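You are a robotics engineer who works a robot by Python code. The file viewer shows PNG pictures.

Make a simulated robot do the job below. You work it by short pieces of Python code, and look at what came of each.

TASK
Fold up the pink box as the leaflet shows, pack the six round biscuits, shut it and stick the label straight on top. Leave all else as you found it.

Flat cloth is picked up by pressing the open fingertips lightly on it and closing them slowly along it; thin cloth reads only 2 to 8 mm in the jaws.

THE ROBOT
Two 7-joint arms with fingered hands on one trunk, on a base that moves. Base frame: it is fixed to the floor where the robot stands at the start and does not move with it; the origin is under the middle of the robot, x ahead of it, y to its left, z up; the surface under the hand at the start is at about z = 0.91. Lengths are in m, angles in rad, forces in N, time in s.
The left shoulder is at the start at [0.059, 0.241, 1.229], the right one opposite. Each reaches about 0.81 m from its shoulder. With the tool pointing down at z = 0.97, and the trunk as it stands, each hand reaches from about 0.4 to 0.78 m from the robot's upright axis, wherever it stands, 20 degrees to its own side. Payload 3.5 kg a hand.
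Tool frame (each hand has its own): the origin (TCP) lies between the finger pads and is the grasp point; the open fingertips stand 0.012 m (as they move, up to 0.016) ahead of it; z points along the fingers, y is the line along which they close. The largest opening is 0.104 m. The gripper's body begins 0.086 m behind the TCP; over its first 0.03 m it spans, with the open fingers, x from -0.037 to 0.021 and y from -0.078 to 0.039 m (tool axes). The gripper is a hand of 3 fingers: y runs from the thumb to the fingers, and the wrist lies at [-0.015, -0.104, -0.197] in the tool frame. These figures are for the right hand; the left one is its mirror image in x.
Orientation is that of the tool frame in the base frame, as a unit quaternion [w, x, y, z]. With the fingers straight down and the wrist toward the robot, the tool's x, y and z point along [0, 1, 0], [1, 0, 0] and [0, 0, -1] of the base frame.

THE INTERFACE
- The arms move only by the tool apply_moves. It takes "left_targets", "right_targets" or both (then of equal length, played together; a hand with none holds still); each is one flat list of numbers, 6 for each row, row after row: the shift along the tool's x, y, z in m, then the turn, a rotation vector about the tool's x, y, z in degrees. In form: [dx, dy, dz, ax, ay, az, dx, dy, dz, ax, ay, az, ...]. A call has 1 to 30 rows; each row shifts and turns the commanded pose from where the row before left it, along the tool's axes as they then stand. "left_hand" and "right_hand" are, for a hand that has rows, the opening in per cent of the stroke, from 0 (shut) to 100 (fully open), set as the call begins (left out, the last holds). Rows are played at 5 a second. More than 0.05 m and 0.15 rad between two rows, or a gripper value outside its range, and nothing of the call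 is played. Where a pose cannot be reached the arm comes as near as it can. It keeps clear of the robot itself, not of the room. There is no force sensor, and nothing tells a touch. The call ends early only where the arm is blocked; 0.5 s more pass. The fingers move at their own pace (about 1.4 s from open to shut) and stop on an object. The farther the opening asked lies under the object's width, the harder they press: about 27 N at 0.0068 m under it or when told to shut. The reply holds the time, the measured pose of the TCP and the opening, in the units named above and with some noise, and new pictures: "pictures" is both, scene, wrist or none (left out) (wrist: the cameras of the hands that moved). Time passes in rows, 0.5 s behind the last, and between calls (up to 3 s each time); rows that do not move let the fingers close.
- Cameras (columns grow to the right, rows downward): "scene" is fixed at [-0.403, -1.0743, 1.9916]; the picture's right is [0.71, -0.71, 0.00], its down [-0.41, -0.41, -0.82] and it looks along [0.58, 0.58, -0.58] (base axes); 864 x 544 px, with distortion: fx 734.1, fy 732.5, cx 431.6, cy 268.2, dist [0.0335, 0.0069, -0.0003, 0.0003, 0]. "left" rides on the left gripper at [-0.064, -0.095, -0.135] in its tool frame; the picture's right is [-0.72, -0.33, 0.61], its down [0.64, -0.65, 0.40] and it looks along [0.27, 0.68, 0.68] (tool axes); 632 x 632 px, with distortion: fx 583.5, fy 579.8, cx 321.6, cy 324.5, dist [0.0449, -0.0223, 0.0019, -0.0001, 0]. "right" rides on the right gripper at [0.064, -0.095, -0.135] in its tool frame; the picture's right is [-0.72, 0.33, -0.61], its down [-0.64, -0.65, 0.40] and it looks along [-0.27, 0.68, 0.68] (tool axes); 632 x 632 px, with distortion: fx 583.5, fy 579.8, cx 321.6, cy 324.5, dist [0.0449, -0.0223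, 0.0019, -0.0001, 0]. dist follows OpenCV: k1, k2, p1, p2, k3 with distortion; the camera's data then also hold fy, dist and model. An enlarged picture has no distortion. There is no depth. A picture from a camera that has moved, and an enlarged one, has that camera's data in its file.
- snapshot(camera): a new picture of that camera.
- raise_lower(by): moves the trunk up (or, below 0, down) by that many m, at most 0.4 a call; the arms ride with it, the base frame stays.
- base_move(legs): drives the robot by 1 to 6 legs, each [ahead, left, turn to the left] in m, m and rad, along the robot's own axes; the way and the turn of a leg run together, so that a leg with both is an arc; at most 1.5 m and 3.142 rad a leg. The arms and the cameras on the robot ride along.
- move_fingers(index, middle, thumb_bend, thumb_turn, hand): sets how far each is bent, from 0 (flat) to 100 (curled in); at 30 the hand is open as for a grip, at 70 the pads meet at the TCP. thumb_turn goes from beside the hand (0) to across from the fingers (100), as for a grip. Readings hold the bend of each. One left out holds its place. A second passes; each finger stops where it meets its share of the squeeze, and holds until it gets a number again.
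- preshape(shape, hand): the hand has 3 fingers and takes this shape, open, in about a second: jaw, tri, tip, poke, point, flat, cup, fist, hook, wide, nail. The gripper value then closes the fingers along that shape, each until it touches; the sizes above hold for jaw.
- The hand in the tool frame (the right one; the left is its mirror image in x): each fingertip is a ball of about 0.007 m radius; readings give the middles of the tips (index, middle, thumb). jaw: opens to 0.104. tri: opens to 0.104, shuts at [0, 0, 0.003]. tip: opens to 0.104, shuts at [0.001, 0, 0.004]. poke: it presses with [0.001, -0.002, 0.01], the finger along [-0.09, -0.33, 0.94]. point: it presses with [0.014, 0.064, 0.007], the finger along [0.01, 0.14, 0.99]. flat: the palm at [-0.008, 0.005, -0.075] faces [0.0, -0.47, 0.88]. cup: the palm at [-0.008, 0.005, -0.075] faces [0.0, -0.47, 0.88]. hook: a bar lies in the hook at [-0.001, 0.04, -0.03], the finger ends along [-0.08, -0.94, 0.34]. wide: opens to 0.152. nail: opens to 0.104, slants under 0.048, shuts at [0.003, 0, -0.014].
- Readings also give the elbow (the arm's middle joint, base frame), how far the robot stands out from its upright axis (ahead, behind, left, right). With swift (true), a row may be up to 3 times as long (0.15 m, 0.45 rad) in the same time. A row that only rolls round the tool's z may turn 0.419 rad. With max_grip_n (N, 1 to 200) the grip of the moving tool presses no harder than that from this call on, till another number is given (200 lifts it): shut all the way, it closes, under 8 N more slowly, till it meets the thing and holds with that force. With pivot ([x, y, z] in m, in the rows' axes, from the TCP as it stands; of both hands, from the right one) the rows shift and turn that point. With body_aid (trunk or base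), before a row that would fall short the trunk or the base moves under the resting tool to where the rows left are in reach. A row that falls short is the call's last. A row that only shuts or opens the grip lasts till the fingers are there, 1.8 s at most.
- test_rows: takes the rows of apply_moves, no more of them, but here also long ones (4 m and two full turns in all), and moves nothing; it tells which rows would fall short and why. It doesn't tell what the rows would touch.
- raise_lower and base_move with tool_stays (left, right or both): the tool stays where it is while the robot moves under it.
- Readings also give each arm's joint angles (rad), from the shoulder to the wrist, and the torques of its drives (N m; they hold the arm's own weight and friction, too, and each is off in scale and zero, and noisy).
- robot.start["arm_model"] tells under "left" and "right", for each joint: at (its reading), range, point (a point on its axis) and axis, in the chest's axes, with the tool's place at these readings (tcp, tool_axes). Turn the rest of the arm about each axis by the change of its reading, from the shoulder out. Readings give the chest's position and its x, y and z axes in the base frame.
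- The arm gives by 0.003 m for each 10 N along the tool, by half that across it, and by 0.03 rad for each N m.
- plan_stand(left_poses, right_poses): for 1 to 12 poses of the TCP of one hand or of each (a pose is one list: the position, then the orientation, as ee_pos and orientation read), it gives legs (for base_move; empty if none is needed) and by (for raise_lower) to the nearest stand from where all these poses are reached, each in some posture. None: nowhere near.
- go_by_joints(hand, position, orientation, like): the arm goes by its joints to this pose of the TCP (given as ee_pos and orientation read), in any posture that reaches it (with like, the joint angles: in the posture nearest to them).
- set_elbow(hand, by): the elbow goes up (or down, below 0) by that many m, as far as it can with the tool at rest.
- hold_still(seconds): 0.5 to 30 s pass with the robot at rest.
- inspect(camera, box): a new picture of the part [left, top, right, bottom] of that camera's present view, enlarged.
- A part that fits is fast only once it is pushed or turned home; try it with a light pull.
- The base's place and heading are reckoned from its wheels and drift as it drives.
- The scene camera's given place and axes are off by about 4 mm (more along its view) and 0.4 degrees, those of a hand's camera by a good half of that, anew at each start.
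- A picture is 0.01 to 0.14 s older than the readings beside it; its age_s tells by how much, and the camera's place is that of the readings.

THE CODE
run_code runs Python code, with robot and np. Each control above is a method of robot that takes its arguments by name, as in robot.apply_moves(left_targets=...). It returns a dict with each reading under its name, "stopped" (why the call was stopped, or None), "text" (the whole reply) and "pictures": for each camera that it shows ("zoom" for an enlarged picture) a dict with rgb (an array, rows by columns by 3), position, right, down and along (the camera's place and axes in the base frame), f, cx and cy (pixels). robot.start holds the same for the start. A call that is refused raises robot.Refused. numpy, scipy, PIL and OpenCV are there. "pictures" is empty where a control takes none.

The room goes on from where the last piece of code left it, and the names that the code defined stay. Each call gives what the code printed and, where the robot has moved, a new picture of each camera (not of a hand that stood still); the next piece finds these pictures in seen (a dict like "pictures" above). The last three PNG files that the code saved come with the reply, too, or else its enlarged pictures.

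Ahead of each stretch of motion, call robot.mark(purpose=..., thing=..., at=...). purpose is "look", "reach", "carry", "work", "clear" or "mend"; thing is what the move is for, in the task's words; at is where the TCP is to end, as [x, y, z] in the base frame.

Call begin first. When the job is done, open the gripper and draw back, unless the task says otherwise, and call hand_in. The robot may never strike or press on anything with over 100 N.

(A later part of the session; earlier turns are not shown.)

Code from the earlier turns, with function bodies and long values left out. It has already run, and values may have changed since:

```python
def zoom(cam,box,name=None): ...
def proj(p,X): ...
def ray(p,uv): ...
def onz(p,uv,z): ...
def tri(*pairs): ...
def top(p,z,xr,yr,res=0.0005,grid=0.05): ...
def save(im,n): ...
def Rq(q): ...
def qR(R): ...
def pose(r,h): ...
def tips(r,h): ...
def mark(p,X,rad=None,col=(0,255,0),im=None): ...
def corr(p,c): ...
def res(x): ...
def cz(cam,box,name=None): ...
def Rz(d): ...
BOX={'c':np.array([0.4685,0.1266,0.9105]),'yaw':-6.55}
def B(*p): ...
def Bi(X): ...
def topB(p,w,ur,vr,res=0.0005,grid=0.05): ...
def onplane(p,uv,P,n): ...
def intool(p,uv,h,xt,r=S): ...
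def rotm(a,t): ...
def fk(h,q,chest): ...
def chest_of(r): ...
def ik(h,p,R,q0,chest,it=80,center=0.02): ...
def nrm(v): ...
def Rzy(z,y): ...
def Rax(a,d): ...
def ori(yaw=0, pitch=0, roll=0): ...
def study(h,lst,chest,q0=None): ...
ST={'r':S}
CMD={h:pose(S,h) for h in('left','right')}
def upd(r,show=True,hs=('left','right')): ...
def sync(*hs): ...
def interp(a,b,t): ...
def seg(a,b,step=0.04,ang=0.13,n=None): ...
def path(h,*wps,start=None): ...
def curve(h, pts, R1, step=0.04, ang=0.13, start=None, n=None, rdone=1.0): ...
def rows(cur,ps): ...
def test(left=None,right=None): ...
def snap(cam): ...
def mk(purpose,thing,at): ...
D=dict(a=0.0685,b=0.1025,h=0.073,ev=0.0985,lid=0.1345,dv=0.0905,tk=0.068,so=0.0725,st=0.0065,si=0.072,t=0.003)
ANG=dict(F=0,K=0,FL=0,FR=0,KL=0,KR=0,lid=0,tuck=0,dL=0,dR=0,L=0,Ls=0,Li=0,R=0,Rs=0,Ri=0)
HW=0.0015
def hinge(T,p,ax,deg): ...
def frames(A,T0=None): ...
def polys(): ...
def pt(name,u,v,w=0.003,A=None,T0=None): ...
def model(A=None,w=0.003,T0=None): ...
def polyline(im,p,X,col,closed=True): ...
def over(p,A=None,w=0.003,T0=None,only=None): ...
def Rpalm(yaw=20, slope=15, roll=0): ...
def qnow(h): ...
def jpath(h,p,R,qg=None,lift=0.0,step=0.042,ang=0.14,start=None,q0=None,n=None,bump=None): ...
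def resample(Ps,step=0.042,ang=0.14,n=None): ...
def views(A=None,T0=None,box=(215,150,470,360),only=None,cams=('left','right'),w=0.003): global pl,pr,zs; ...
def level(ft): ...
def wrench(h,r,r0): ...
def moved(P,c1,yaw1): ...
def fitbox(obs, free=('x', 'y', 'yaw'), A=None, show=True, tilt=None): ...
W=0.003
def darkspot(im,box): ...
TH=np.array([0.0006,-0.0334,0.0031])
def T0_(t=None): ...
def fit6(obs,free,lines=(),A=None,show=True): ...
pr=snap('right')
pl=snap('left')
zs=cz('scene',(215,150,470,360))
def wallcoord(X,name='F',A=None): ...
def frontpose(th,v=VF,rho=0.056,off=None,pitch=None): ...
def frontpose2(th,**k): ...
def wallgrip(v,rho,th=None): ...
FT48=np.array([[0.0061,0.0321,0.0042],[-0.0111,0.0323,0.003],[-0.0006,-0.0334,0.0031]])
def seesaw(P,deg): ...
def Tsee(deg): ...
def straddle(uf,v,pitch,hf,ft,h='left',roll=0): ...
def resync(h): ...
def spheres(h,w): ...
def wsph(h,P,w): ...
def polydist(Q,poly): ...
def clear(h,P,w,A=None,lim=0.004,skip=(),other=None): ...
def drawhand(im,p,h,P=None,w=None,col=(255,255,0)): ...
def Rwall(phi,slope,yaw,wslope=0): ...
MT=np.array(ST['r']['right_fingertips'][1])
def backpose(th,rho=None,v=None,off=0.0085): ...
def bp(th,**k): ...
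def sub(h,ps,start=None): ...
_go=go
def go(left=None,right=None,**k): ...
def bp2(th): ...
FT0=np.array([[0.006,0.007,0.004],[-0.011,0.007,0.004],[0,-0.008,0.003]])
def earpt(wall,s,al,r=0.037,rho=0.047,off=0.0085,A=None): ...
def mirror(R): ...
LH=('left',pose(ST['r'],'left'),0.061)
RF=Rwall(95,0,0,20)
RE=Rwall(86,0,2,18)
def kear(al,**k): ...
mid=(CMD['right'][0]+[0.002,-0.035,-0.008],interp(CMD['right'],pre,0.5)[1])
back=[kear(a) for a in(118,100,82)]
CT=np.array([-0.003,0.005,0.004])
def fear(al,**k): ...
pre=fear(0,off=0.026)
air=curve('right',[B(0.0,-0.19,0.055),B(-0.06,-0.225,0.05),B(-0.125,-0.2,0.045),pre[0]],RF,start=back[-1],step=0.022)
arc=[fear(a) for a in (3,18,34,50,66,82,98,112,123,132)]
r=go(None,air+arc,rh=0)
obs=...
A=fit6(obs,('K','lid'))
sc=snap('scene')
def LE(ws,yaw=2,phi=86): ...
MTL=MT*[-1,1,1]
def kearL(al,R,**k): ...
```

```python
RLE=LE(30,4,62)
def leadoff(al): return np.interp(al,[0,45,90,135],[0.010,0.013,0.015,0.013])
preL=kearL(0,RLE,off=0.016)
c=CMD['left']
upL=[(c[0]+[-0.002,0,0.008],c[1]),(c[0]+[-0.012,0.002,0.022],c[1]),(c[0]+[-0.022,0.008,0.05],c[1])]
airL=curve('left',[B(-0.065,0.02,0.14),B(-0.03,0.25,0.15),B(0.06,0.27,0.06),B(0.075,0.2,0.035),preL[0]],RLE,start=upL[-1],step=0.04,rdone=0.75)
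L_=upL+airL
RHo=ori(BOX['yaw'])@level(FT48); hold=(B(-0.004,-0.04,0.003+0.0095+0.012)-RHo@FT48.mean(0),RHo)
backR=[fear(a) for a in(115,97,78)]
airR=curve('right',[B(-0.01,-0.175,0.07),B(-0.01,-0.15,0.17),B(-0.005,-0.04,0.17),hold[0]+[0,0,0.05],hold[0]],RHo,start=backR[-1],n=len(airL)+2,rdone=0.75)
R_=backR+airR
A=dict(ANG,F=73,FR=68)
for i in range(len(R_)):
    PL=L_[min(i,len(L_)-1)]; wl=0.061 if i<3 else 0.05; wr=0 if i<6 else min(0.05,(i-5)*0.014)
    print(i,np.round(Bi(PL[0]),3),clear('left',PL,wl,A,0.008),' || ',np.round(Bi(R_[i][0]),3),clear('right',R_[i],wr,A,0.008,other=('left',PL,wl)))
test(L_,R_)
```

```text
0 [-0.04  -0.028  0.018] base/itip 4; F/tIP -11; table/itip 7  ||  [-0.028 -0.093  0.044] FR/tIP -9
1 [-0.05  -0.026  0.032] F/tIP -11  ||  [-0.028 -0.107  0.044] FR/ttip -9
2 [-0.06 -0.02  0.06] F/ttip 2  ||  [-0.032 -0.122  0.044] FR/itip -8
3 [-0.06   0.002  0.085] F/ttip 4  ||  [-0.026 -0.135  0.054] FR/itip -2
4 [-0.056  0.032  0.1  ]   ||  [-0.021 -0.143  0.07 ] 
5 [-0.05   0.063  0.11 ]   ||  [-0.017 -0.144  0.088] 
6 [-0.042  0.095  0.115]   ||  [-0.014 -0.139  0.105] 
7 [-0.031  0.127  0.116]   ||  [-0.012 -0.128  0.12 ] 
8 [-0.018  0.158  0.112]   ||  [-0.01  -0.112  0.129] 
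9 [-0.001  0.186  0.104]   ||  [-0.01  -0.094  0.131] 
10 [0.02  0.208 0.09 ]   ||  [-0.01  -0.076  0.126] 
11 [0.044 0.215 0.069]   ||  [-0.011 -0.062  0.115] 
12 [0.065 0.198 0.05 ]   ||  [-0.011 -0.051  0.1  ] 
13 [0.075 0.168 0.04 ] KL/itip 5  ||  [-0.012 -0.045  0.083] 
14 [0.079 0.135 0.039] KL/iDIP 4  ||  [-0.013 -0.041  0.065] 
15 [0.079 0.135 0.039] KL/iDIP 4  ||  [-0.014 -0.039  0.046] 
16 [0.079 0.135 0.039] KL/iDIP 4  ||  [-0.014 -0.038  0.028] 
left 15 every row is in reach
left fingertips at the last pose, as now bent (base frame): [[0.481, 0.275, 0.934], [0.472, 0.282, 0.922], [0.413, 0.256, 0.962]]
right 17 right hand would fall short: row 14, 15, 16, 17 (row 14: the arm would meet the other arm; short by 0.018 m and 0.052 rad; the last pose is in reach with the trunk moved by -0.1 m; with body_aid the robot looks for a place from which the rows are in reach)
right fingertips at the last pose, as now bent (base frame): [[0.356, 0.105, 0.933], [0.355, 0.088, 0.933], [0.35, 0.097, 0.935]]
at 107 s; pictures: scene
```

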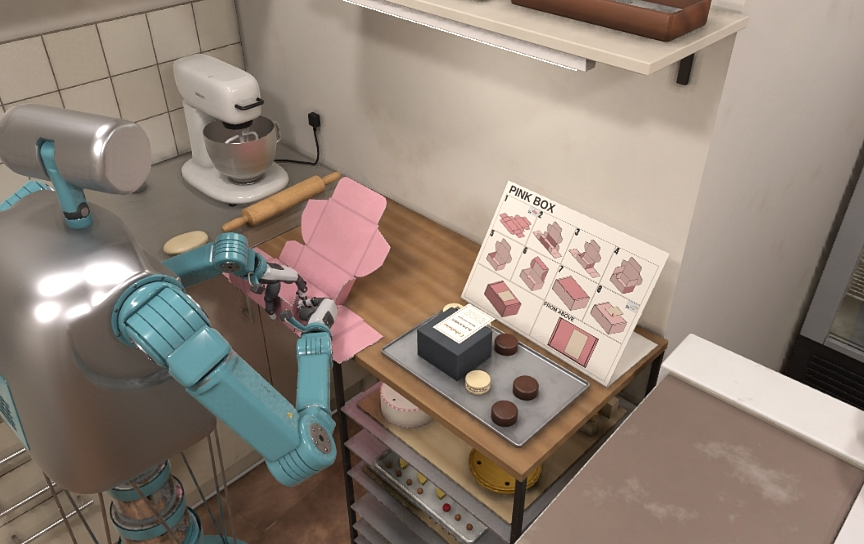

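```python
def test(left=None,right=None,quiet=False):
    P={h:list(ps) for h,ps in(('left',left),('right',right)) if ps}; n=max(len(v) for v in P.values()); k=int(np.ceil(n/30)); a={}
    for h in P: a[h+'_targets']=rows(CMD[h],(P[h]+[P[h][-1]]*(n-len(P[h])))[::-1][::k][::-1])
    t=robot.test_rows(**a)['text']
    if not quiet: print(n,t.split('\n')[0])
    return t
def go(left=None,right=None,check=True,**k):
    if left and right:
        n=max(len(left),len(right)); left=list(left)+[left[-1]]*(n-len(left)); right=list(right)+[right[-1]]*(n-len(right))
        L2=[];R2=[];cl,cr=CMD['left'],CMD['right']
        for a,b in zip(left,right):
            m=max(len(seg(cl,a,0.047,0.145)),len(seg(cr,b,0.047,0.145))); L2+=seg(cl,a,n=m);R2+=seg(cr,b,n=m); cl,cr=a,b
        left,right=L2,R2
    else:
        left=sub('left',left) if left else None; right=sub('right',right) if right else None
    if check:
        t=test(left,right,True)
        if 'every row is in reach' not in t: raise RuntimeError(t)
    return _go(left,right,**k)
c=CMD['left']
upL=[(c[0]+[-0.002,0,0.009],c[1]),(c[0]+[-0.02,0.0,0.018],c[1]),(c[0]+[-0.034,0.006,0.045],c[1]),(c[0]+[-0.036,0.015,0.078],c[1])]
airL=curve('left',[B(-0.06,0.06,0.14),B(-0.02,0.25,0.14),B(0.06,0.27,0.06),B(0.075,0.2,0.035),preL[0]],RLE,start=upL[-1],step=0.04,rdone=0.75)
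L_=upL+airL
hold=(B(0.014,-0.04,0.003+0.0095+0.010)-RHo@FT48.mean(0),RHo)
backR=[fear(a) for a in(115,97,78,66)]
airR=curve('right',[B(-0.005,-0.18,0.08),B(0,-0.15,0.17),B(0.0,-0.04,0.17),hold[0]+[0,0,0.05],hold[0]],RHo,start=backR[-1],n=len(L_)+1,rdone=0.75)
for i in range(len(airR)):
    PL=L_[min(i,len(L_)-1)]; wl=0.061 if i<3 else 0.05; wr=min(0.05,i*0.014)
    print(i,clear('left',PL,wl,A,0.006),' || ',clear('right',airR[i],wr,A,0.006,other=('left',PL,wl)))
```

```text
0 base/itip 5; F/tIP -11  ||  FR/itip 2
1 F/tMP -7  ||  
2   ||  
3   ||  
4   ||  
5   ||  
6   ||  
7   ||  
8   ||  
9   ||  
10   ||  
11   ||  
12   ||  
13   ||  
14 KL/itip 5  ||  
15 KL/iDIP 4  ||  
16 KL/iDIP 4  ||
at 107 s; pictures: none, as the robot has not moved
```

```python
import inspect as _i
print(D,HW,W,FT48,FT0,MT,MTL,TH,CT)
views(ANG)
```

```text
{'a': 0.0685, 'b': 0.1025, 'h': 0.073, 'ev': 0.0985, 'lid': 0.1345, 'dv': 0.0905, 'tk': 0.068, 'so': 0.0725, 'st': 0.0065, 'si': 0.072, 't': 0.003} 0.0015 0.003 [[ 0.0061  0.0321  0.0042]
 [-0.0111  0.0323  0.003 ]
 [-0.0006 -0.0334  0.0031]] [[ 0.006  0.007  0.004]
 [-0.011  0.007  0.004]
 [ 0.    -0.008  0.003]] [-0.0113  0.0312  0.0038] [0.0113 0.0312 0.0038] [ 0.0006 -0.0334  0.0031] [-0.003  0.005  0.004]
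at 107 s; pictures: a.png, b.png
```

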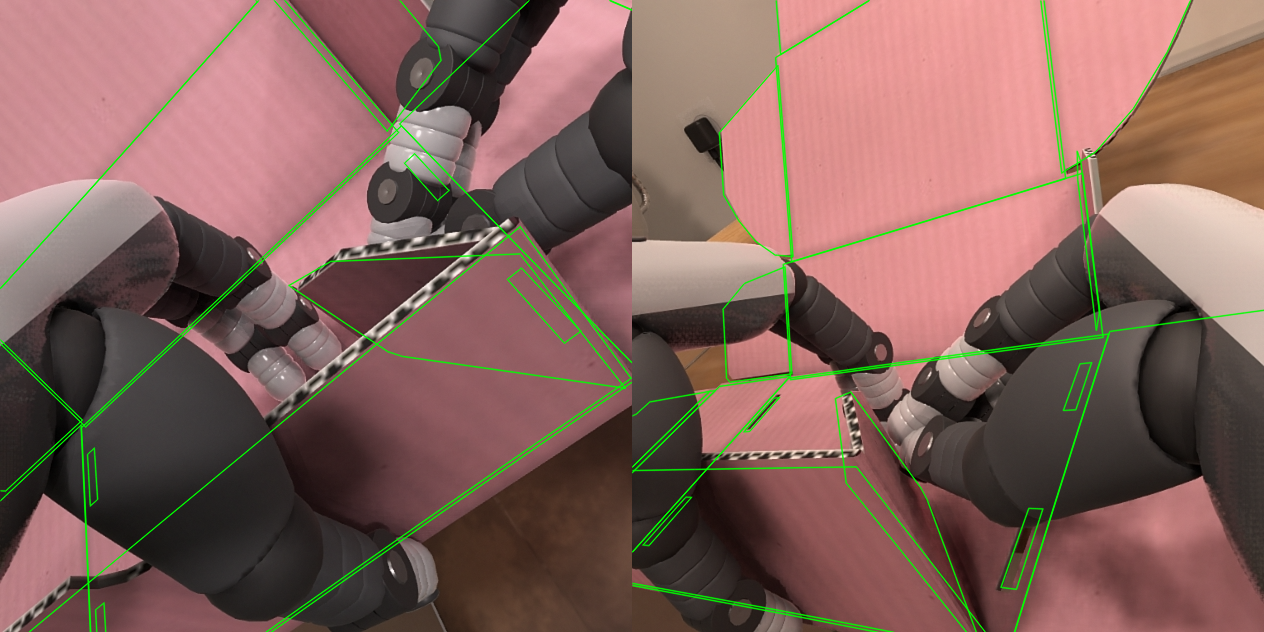

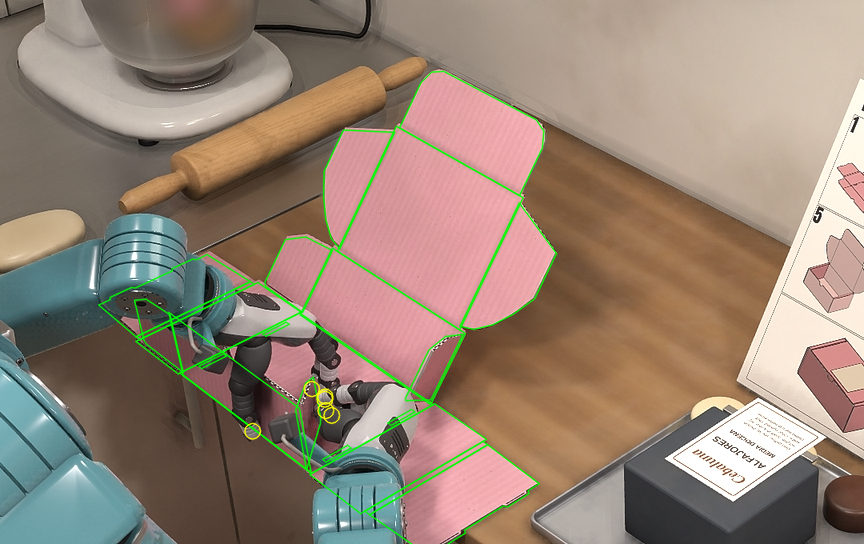

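```python
for P in backR: print('backR',np.round(Bi(P[0]),4))
A1=dict(ANG,F=75,FR=70)
for i in range(max(len(L_),len(airR))):
    a=L_[min(i,len(L_)-1)];b=airR[min(i,len(airR)-1)]
    print(i,np.round(Bi(a[0]),3),np.round(Bi(b[0]),3),'|',clear('left',a,0.05,A1,other=('right',b,0.05)),'|',clear('right',b,0.05,A1))
print(RLE)
```

```text
backR [-0.0282 -0.0931  0.0439]
backR [-0.0281 -0.1067  0.0439]
backR [-0.0324 -0.1217  0.0437]
backR [-0.0375 -0.1301  0.0436]
0 [-0.04  -0.028  0.019] [-0.03  -0.14   0.053] | F/tIP -10 | 
1 [-0.058 -0.028  0.028] [-0.024 -0.147  0.066] | F/tMP -6 | 
2 [-0.072 -0.022  0.055] [-0.018 -0.15   0.08 ] |  | 
3 [-0.074 -0.013  0.088] [-0.013 -0.149  0.095] |  | 
4 [-0.068  0.015  0.103] [-0.009 -0.143  0.109] |  | 
5 [-0.061  0.046  0.112] [-0.006 -0.133  0.121] |  | 
6 [-0.052  0.077  0.117] [-0.004 -0.12   0.129] |  | 
7 [-0.042  0.108  0.119] [-0.002 -0.105  0.133] |  | 
8 [-0.03   0.138  0.117] [-0.    -0.089  0.131] |  | 
9 [-0.015  0.167  0.112] [ 0.001 -0.075  0.125] |  | 
10 [0.002 0.193 0.103] [ 0.001 -0.063  0.115] |  | 
11 [0.023 0.213 0.088] [ 0.002 -0.053  0.102] |  | 
12 [0.048 0.217 0.067] [ 0.003 -0.047  0.088] |  | 
13 [0.066 0.197 0.049] [ 0.003 -0.042  0.073] |  | 
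14 [0.075 0.167 0.04 ] [ 0.003 -0.04   0.057] |  | 
15 [0.079 0.135 0.039] [ 0.004 -0.039  0.042] | KL/iDIP 4 | 
16 [0.079 0.135 0.039] [ 0.004 -0.038  0.026] | KL/iDIP 4 | 
[[-0.4933  0.8685  0.0482]
 [ 0.4146  0.2835 -0.8647]
 [-0.7647 -0.4066 -0.5   ]]
at 107 s; pictures: none, as the robot has not moved
```

```python
mk('clear','pink box: front-right ear',backR[-1][0])
go(None,backR,show=False)
mk('reach','pink box: back-left ear (left), base (right)',L_[-1][0])
r=go(L_,airR,lh=48,rh=48)
r_air=r
ANG.update(F=74,FR=70)
views(ANG)
```

```text
left p [0.447  0.2708 0.9471] dev mm [-0.3  1.1 -1.3] deg [ 0.1 -0.1 -0.2] w 0.0489 q [ 0.47  0.21  0.21  1.45  0.82 -1.37  0.65] tq [11.47, 3.5, 0.92, 5.76, 0.51, 0.51, -0.03]
right p [0.371  0.0999 0.9346] dev mm [ 1.4  2.4 -1.1] deg [ 0.1 -0.2 -0.4] w 0.0491 q [ 1.04  0.08 -1.36  1.57  0.32 -1.51  1.41] tq [15.72, -3.64, 3.84, 2.84, -0.51, -0.04, 0.08]
at 113 s; pictures: scene, right, left, a.png, b.png
```

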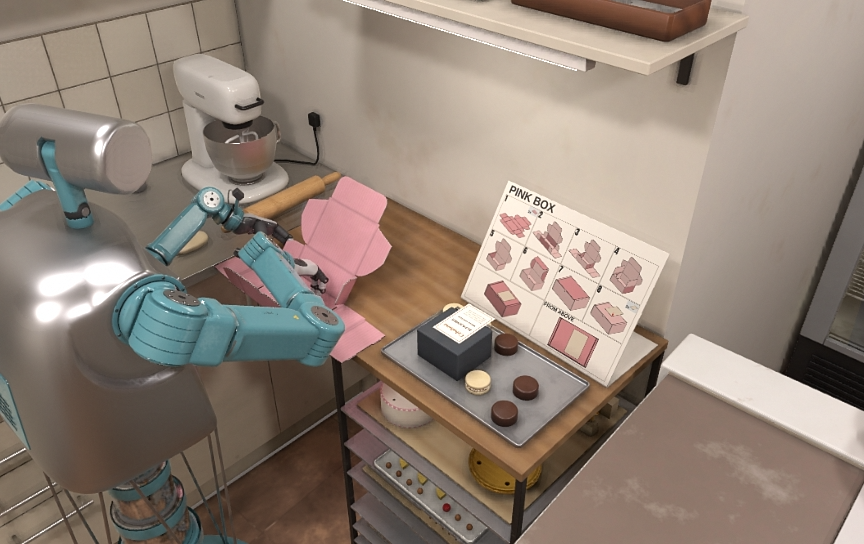

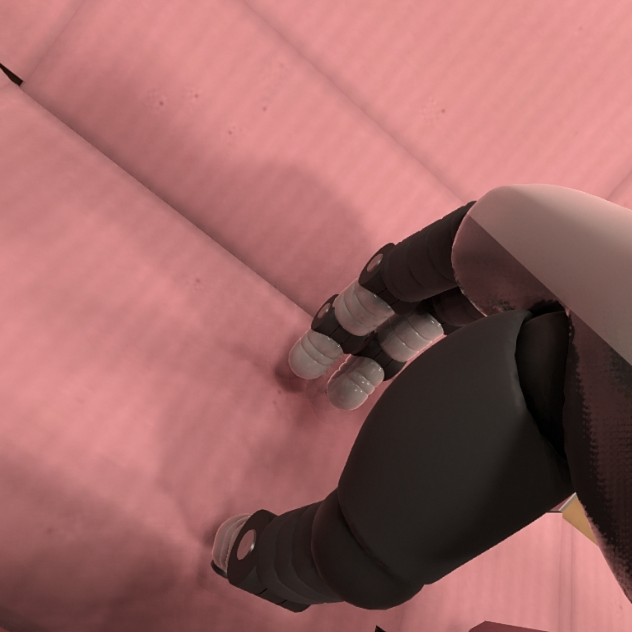

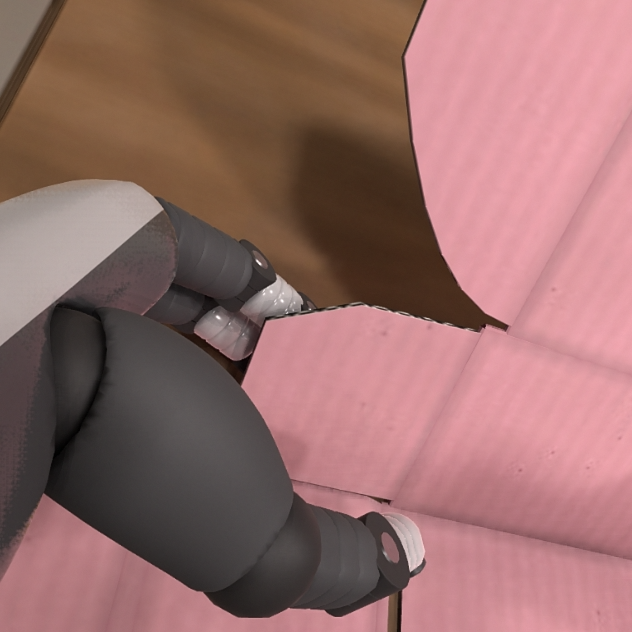

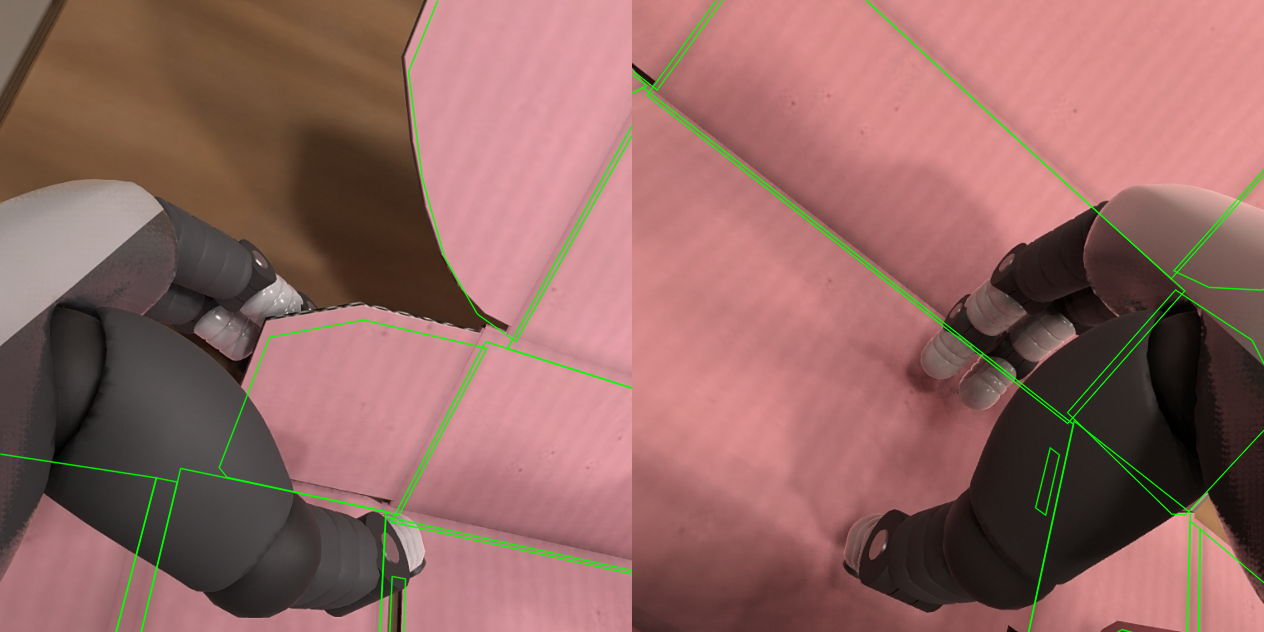

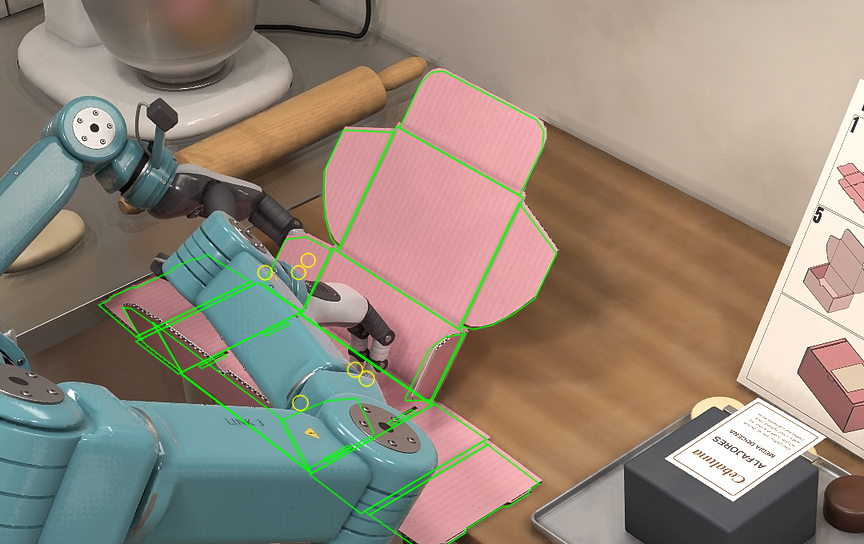

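```python
print(np.round(Bi(tips(ST['r'],'right')),4))
P=CMD['right']
tgt=(P[0]+[0,0,-0.0135],P[1])
mk('work','pink box: hold the base down',tgt[0])
r=go(None,path('right',(tgt[0],tgt[1],0.007)))
print(np.round(Bi(tips(r,'right')),4), wrench('right',r,r_air))
views(ANG)
```

```text
[[ 0.037  -0.0298  0.0211]
 [ 0.0369 -0.0472  0.0202]
 [-0.0284 -0.0351  0.0215]]
right p [0.369  0.0989 0.9254] dev mm [-0.6  1.4  3.2] deg [ 0.1 -0.3 -0.3] w 0.0494 q [ 1.02  0.08 -1.37  1.56  0.3  -1.49  1.41] tq [11.09, -2.13, 2.5, 1.11, -0.02, -0.08, -0.15]
[[ 0.035  -0.0308  0.0119]
 [ 0.0349 -0.0482  0.0111]
 [-0.0304 -0.0362  0.0122]] [ 2.2166  1.287  -9.0296]
at 114 s; pictures: scene, right, a.png, b.png
```

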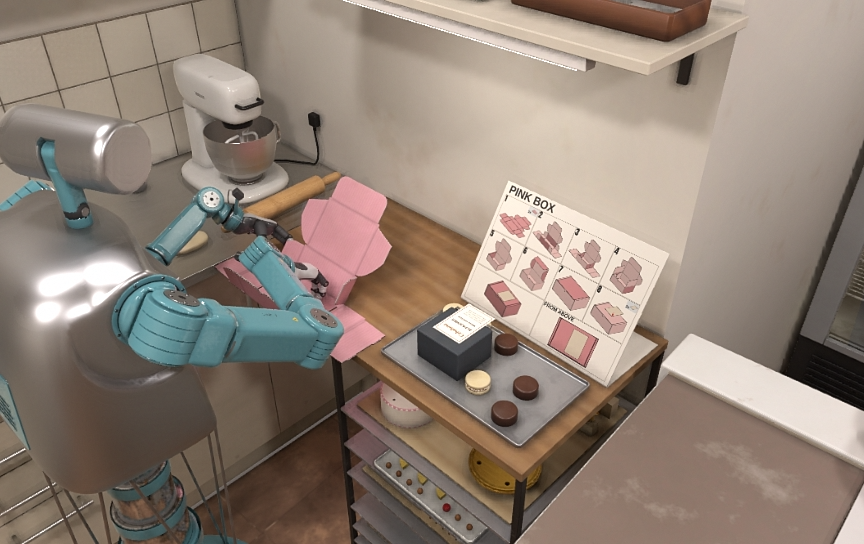

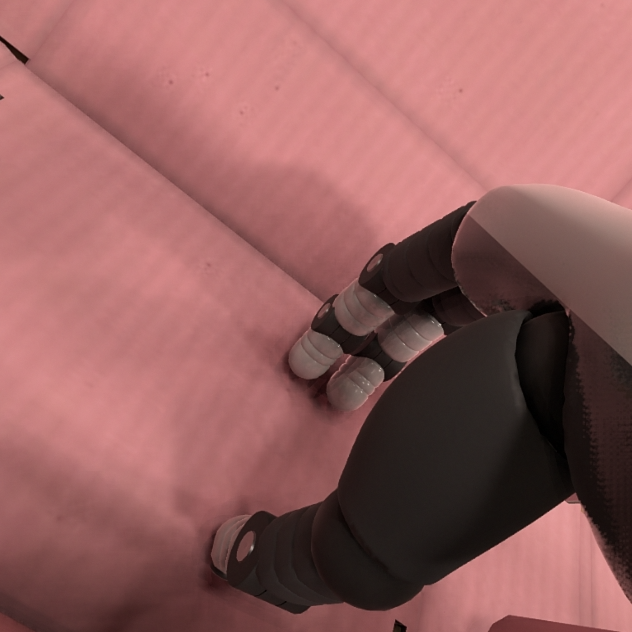

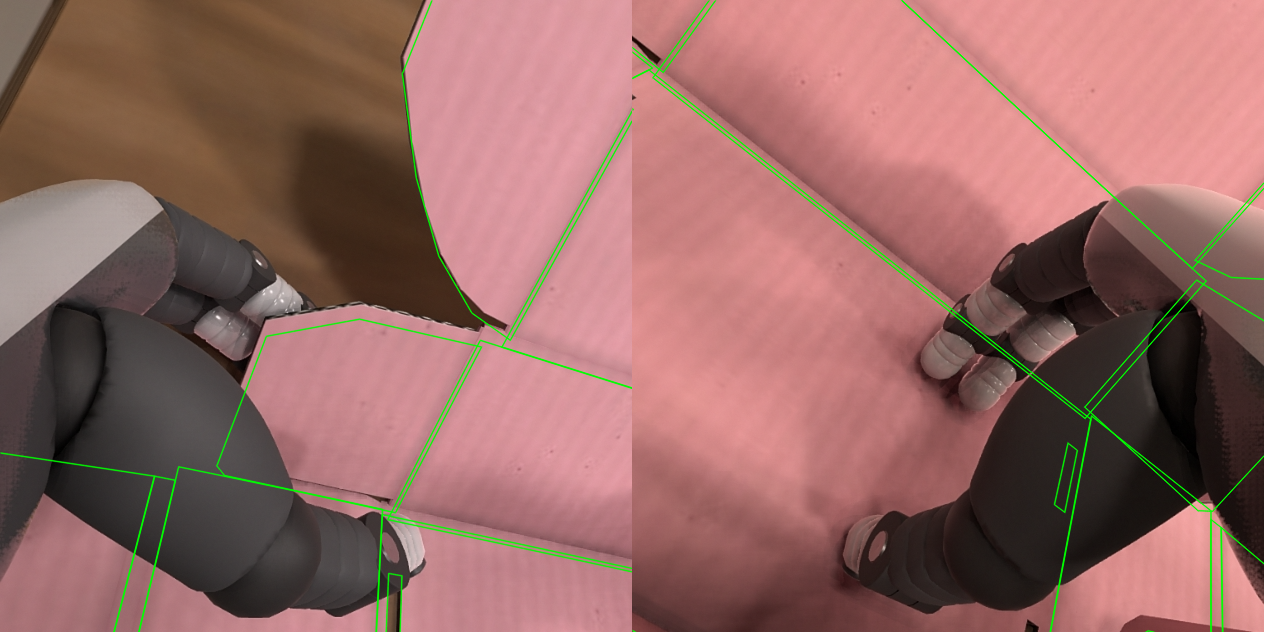

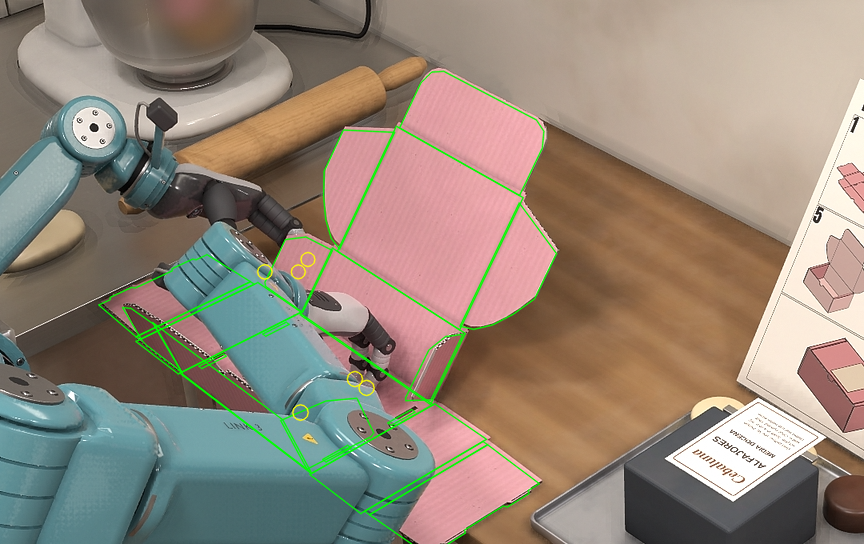

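```python
v3=D['b']+D['so']+D['st']+D['si']
obs=[(pl,'KL',(.123,.164,.003),(266,321)),(pl,'KL',(.1365,.1395,.003),(362,307)),(pl,'KL',(.1395,.0985,.003),(482,331)),(pl,'K',(.0705,.1,.003),(389,501)),
 (zs,'Ri',(.063,-v3,.003),(543,483)),(zs,'dR',(.247,-.1555,.003),(558,251)),(zs,'dL',(.247,.1555,.003),(345,128)),(zs,'Li',(-.063,v3,.003),(101,305))]
ANG.update(fit6(obs,['x','y','yaw','K','lid']))
A1=dict(ANG)
rowsL=[kearL(al,RLE,off=leadoff(al)) for al in (0,15,30,45,60,75,90,105,120,133)]
for al,P in zip((0,15,30,45,60,75,90,105,120,133),rowsL):
    A=dict(ANG,KL=al,K=ANG['K']+np.interp(al,[0,45,90,135],[0,5,3,-1]))
    print(al,np.round(Bi(P[0]),3),clear('left',P,0.049,A,other=('right',CMD['right'],0.049)))
print(test(rowsL,None,True))
```

```text
c [0.3703 0.1352 0.9097] yaw -0.75 {'pit': 0.0, 'rol': 0.0} {'K': 49.1, 'lid': 5.0} res mm [1.1 0.7 1.2 1.3 1.5 0.3 0.3 1.8]
0 [0.075 0.135 0.042] KL/iDIP -3
15 [0.065 0.136 0.05 ] KL/itip -1
30 [0.055 0.135 0.057] KL/itip -1
45 [0.046 0.13  0.064] KL/itip -1
60 [0.038 0.123 0.07 ] KL/itip -1
75 [0.033 0.114 0.075] KL/itip -1
90 [0.029 0.103 0.078] KL/itip -1
105 [0.029 0.09  0.08 ] KL/itip -1
120 [0.031 0.076 0.079] KL/itip -0
133 [0.035 0.065 0.077] KL/itip 1
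every row is in reach
left fingertips at the last pose, as now bent (base frame): [[0.437, 0.204, 0.975], [0.428, 0.211, 0.962], [0.377, 0.189, 0.997]]
at 114 s; pictures: scene
```

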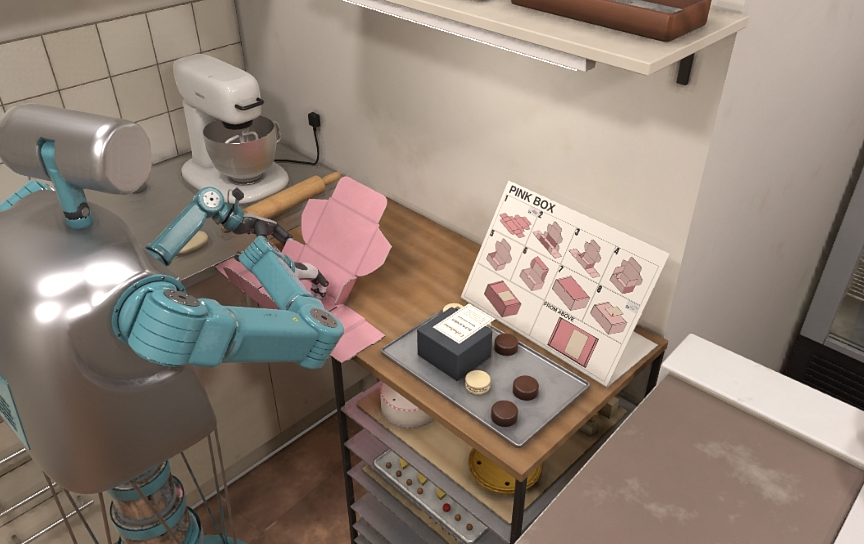

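```python
mk('work','pink box: fold the back-left ear in',rowsL[-2][0])
r0=ST['r']
r=go(rowsL[1:-1],None)
print(wrench('left',r,r0))
ANG['KL']=120
views(ANG)
```

```text
left p [0.4005 0.2121 0.9884] dev mm [-1.8  1.  -0.5] deg [ 0.1 -0.1 -0.2] w 0.0492 q [ 0.33  0.24  0.05  1.82  0.8  -1.4   0.96] tq [10.19, 2.3, 1.53, 5.21, 0.6, 0.6, -0.03]
[ 0.0746 -0.2533 -0.1757]
at 116 s; pictures: scene, left, a.png, b.png
```

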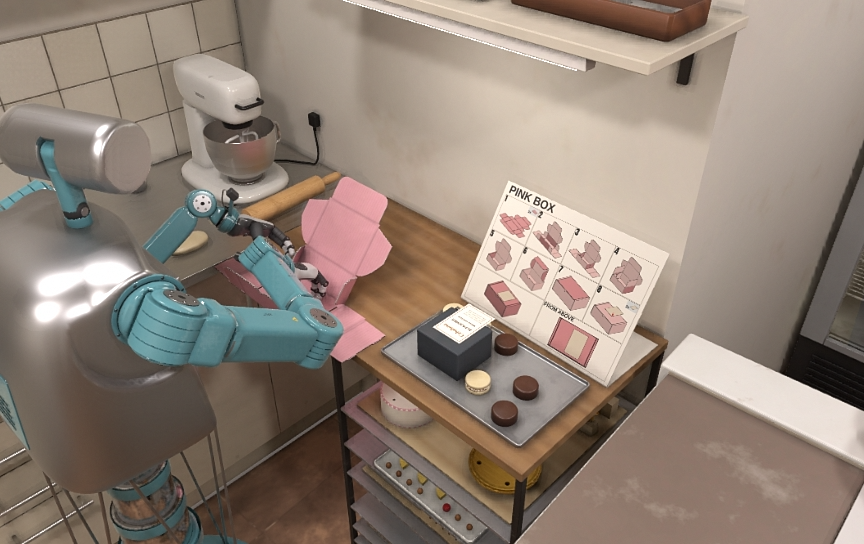

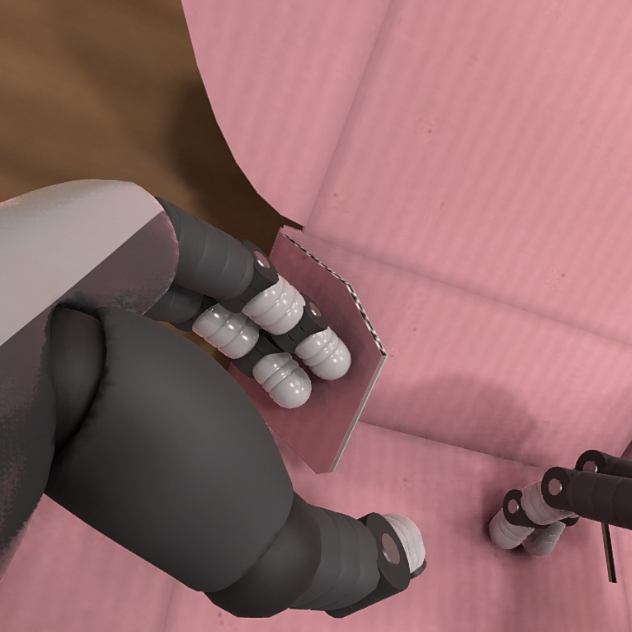

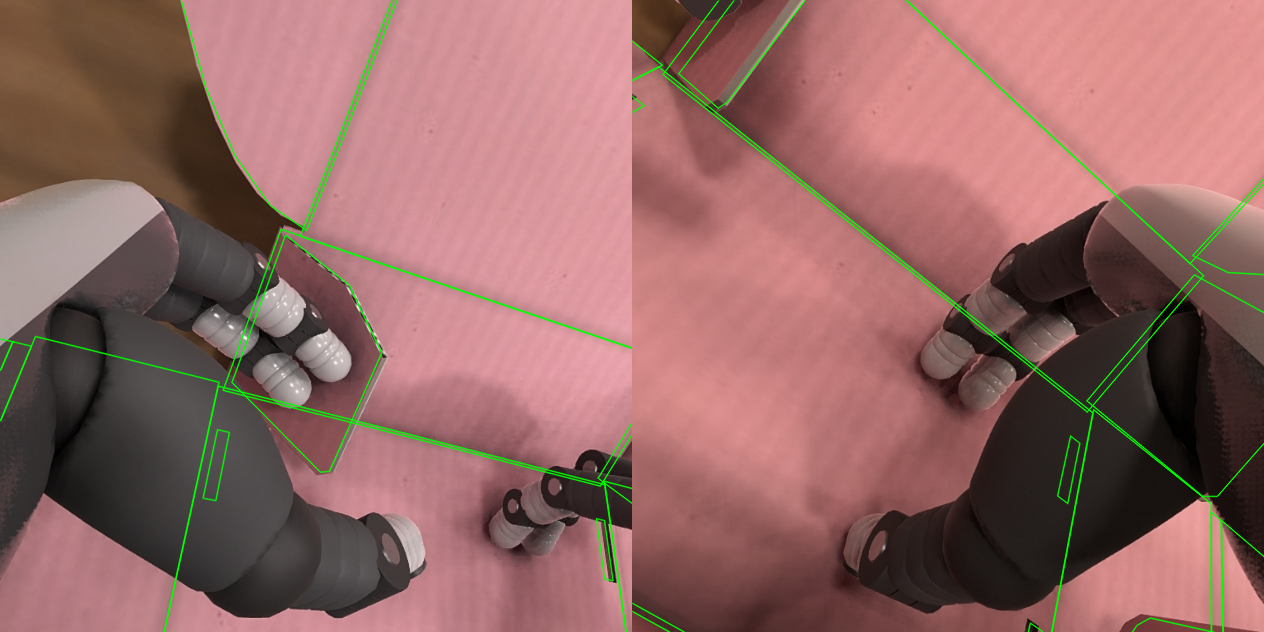

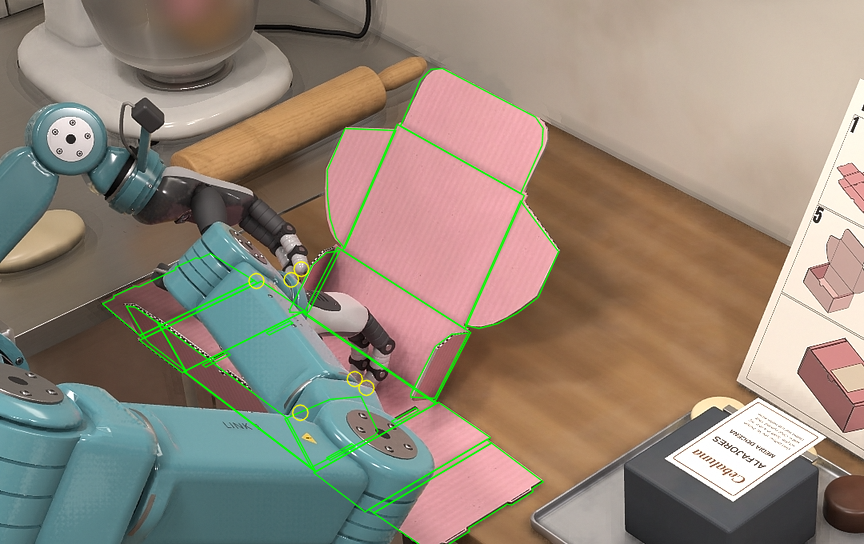

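```python
z=cz('scene',[215,235,335,335]); save(over(z,ANG),'c.png')
RFL=mirror(RF); CTL=np.array(CT)*[-1,1,1]
def Fsched(al): return np.interp(al,[0,15,30,60,90,120,135],[77,88,90,86,78,71,68])
def fearL(al,F=None,**k):
    k.setdefault('off',np.interp(al,[0,40,105,135],[0.016,0.011,0.011,0.015])); k.setdefault('rho',0.046)
    return (earpt('F',1,al,A=dict(ANG,F=Fsched(al) if F is None else F),**k)-RFL@CTL,RFL)
for al in (0,15,30,45,60,75,90,105,120,132):
    P=fearL(al); A=dict(ANG,FL=al,F=Fsched(al),KL=68)
    print(al,np.round(Bi(P[0]),3),clear('left',P,0.0,A,other=('right',CMD['right'],0.049)))
print(RFL)
```

```text
0 [-0.098  0.147  0.038] FL/iDIP -10
15 [-0.077  0.149  0.042] FL/mDIP -5
30 [-0.061  0.147  0.042] FL/mDIP -1
45 [-0.05   0.142  0.043] FL/itip -1
60 [-0.042  0.134  0.045] FL/itip -1
75 [-0.038  0.124  0.048] FL/itip -1
90 [-0.036  0.112  0.051] FL/itip -1
105 [-0.038  0.1    0.054] FL/ttip -0
120 [-0.042  0.09   0.055] FL/ttip -1
132 [-0.046  0.081  0.056] FL/ttip -1
[[ 0.0913  0.9958 -0.0115]
 [ 0.3396 -0.042  -0.9396]
 [-0.9361  0.0819 -0.342 ]]
at 116 s; pictures: c.png
```

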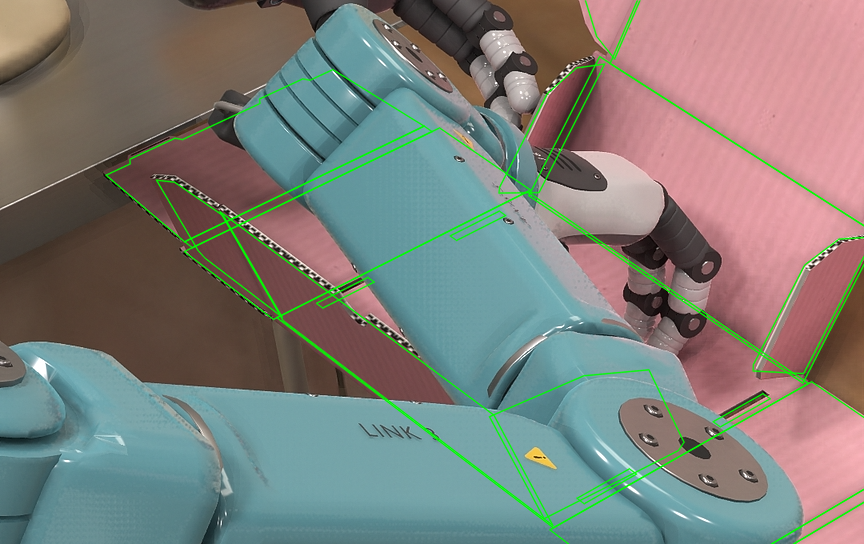

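```python
z=cz('scene',[235,270,295,320]); save(z['rgb'],'c.png')
```

```text
at 116 s; pictures: c.png
```

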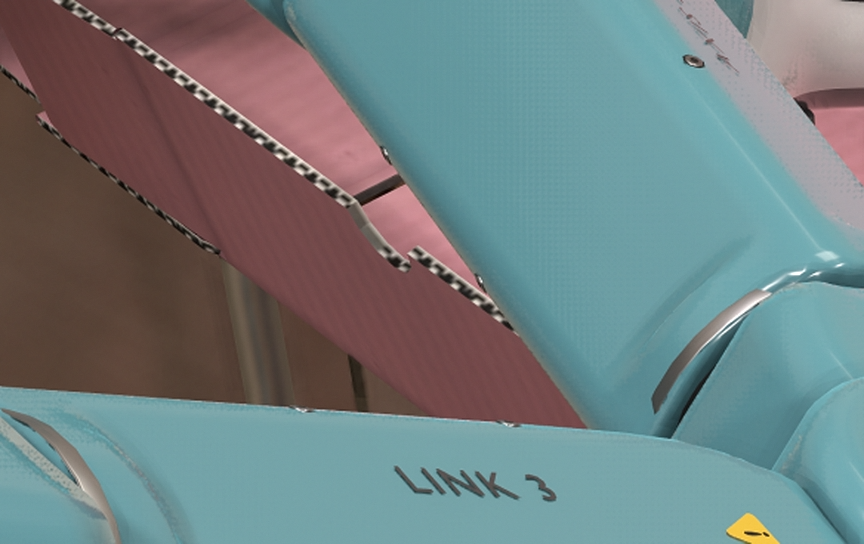

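```python
ANG['F']=77
P133=rowsL[-1]
bk=[kearL(al,RLE,off=leadoff(al)+0.002) for al in (105,75)]
st=fearL(0,F=77,off=0.03)
rt=curve('left',[B(0.03,0.17,0.08),B(-0.03,0.225,0.085),B(-0.12,0.225,0.05),st[0]],RFL,step=0.035,start=bk[-1])
A=dict(ANG,KL=68)
for i,P in enumerate(bk+rt):
    w=np.interp(i,[1,5],[0.049,0.0]) 
    print(i,np.round(Bi(P[0]),3),clear('left',P,w,A,other=('right',CMD['right'],0.049)), '|', clear('left',P,0.049,A))
fl=[fearL(al) for al in (0,15,30,45,60,75,90,105,120)]
print(test(sub('left',[P133]+bk+rt+fl),None,True))
```

```text
0 [0.028 0.092 0.08 ] KL/mDIP -8 | KL/mDIP -8
1 [0.033 0.116 0.074] KL/itip -6 | KL/itip -6
2 [0.024 0.148 0.077]  | 
3 [0.004 0.174 0.077]  | 
4 [-0.023  0.193  0.074]  | 
5 [-0.054  0.203  0.067]  | 
6 [-0.086  0.2    0.056]  | 
7 [-0.107  0.179  0.044]  | FL/itip 2
8 [-0.111  0.147  0.035] FL/iDIP 1 | FL/itip -9
every row is in reach
left fingertips at the last pose, as now bent (base frame): [[0.358, 0.219, 0.972], [0.362, 0.226, 0.956], [0.296, 0.225, 0.961]]
at 116 s; pictures: scene
```

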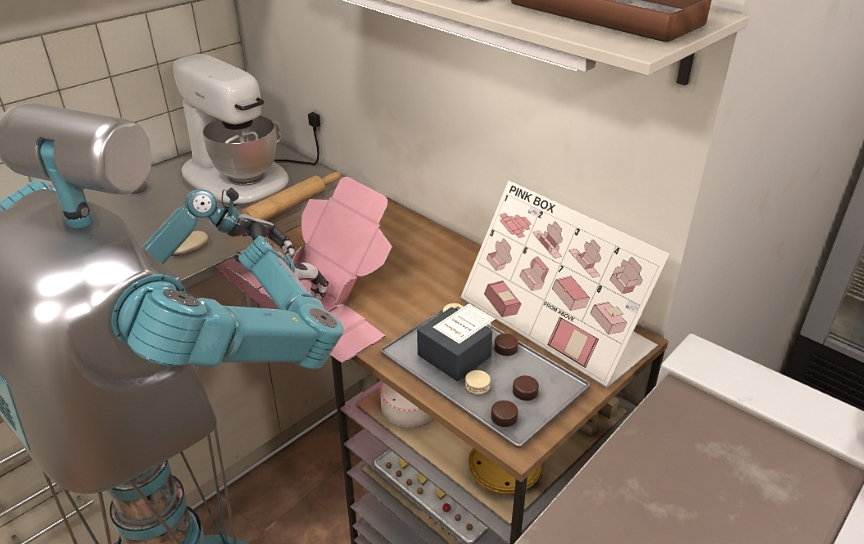

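```python
study('left',[('%d'%i,P[0],P[1]) for i,P in enumerate(rt)],chest_of(ST['r']),ST['r']['left_joint angles'])
mk('work','pink box: fold the back-left ear in',P133[0])
go([P133]+[kearL(105,RLE,off=0.016),bk[-1]],None,show=False)
mk('reach','pink box: front-left ear',rt[-1][0])
r=go(rt,None,lh=0)
ANG['KL']=68
views(ANG)
```

```text
0              err 0.000 0.00 margin 0.79 q [ 0.28  0.55  0.01  1.72  1.17 -1.17  0.84] elb [0.01 0.44 1.04] wr [0.29 0.44 1.1 ]
1              err 0.000 0.00 margin 0.80 q [ 0.18  0.66  0.04  1.71  1.38 -1.06  0.68] elb [-0.01  0.47  1.05] wr [0.26 0.47 1.09]
2              err 0.000 0.00 margin 0.80 q [ 0.06  0.68  0.14  1.71  1.54 -1.04  0.48] elb [-0.04  0.48  1.05] wr [0.24 0.5  1.08]
3              err 0.000 0.00 margin 0.79 q [-0.05  0.63  0.26  1.72  1.64 -1.09  0.29] elb [-0.07  0.47  1.04] wr [0.21 0.52 1.06]
4              err 0.000 0.00 margin 0.78 q [-0.13  0.54  0.35  1.73  1.7  -1.15  0.12] elb [-0.09  0.45  1.03] wr [0.18 0.52 1.04]
5              err 0.000 0.00 margin 0.76 q [-0.18  0.45  0.37  1.75  1.73 -1.18 -0.03] elb [-0.11  0.42  1.02] wr [0.16 0.5  1.01]
6              err 0.000 0.00 margin 0.77 q [-0.18  0.39  0.32  1.74  1.75 -1.17 -0.15] elb [-0.11  0.4   1.01] wr [0.16 0.48 0.99]
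left p [0.2597 0.2847 0.9437] dev mm [-1.3  0.7 -0.6] deg [-0.1 -0.1 -0. ] w 0.0049 q [-0.11  0.21  0.48  1.74  1.59 -1.37 -0.13] tq [4.78, 4.27, 1.01, 5.78, 0.75, 0.06, 0.09]
at 120 s; pictures: scene, left, a.png, b.png
```

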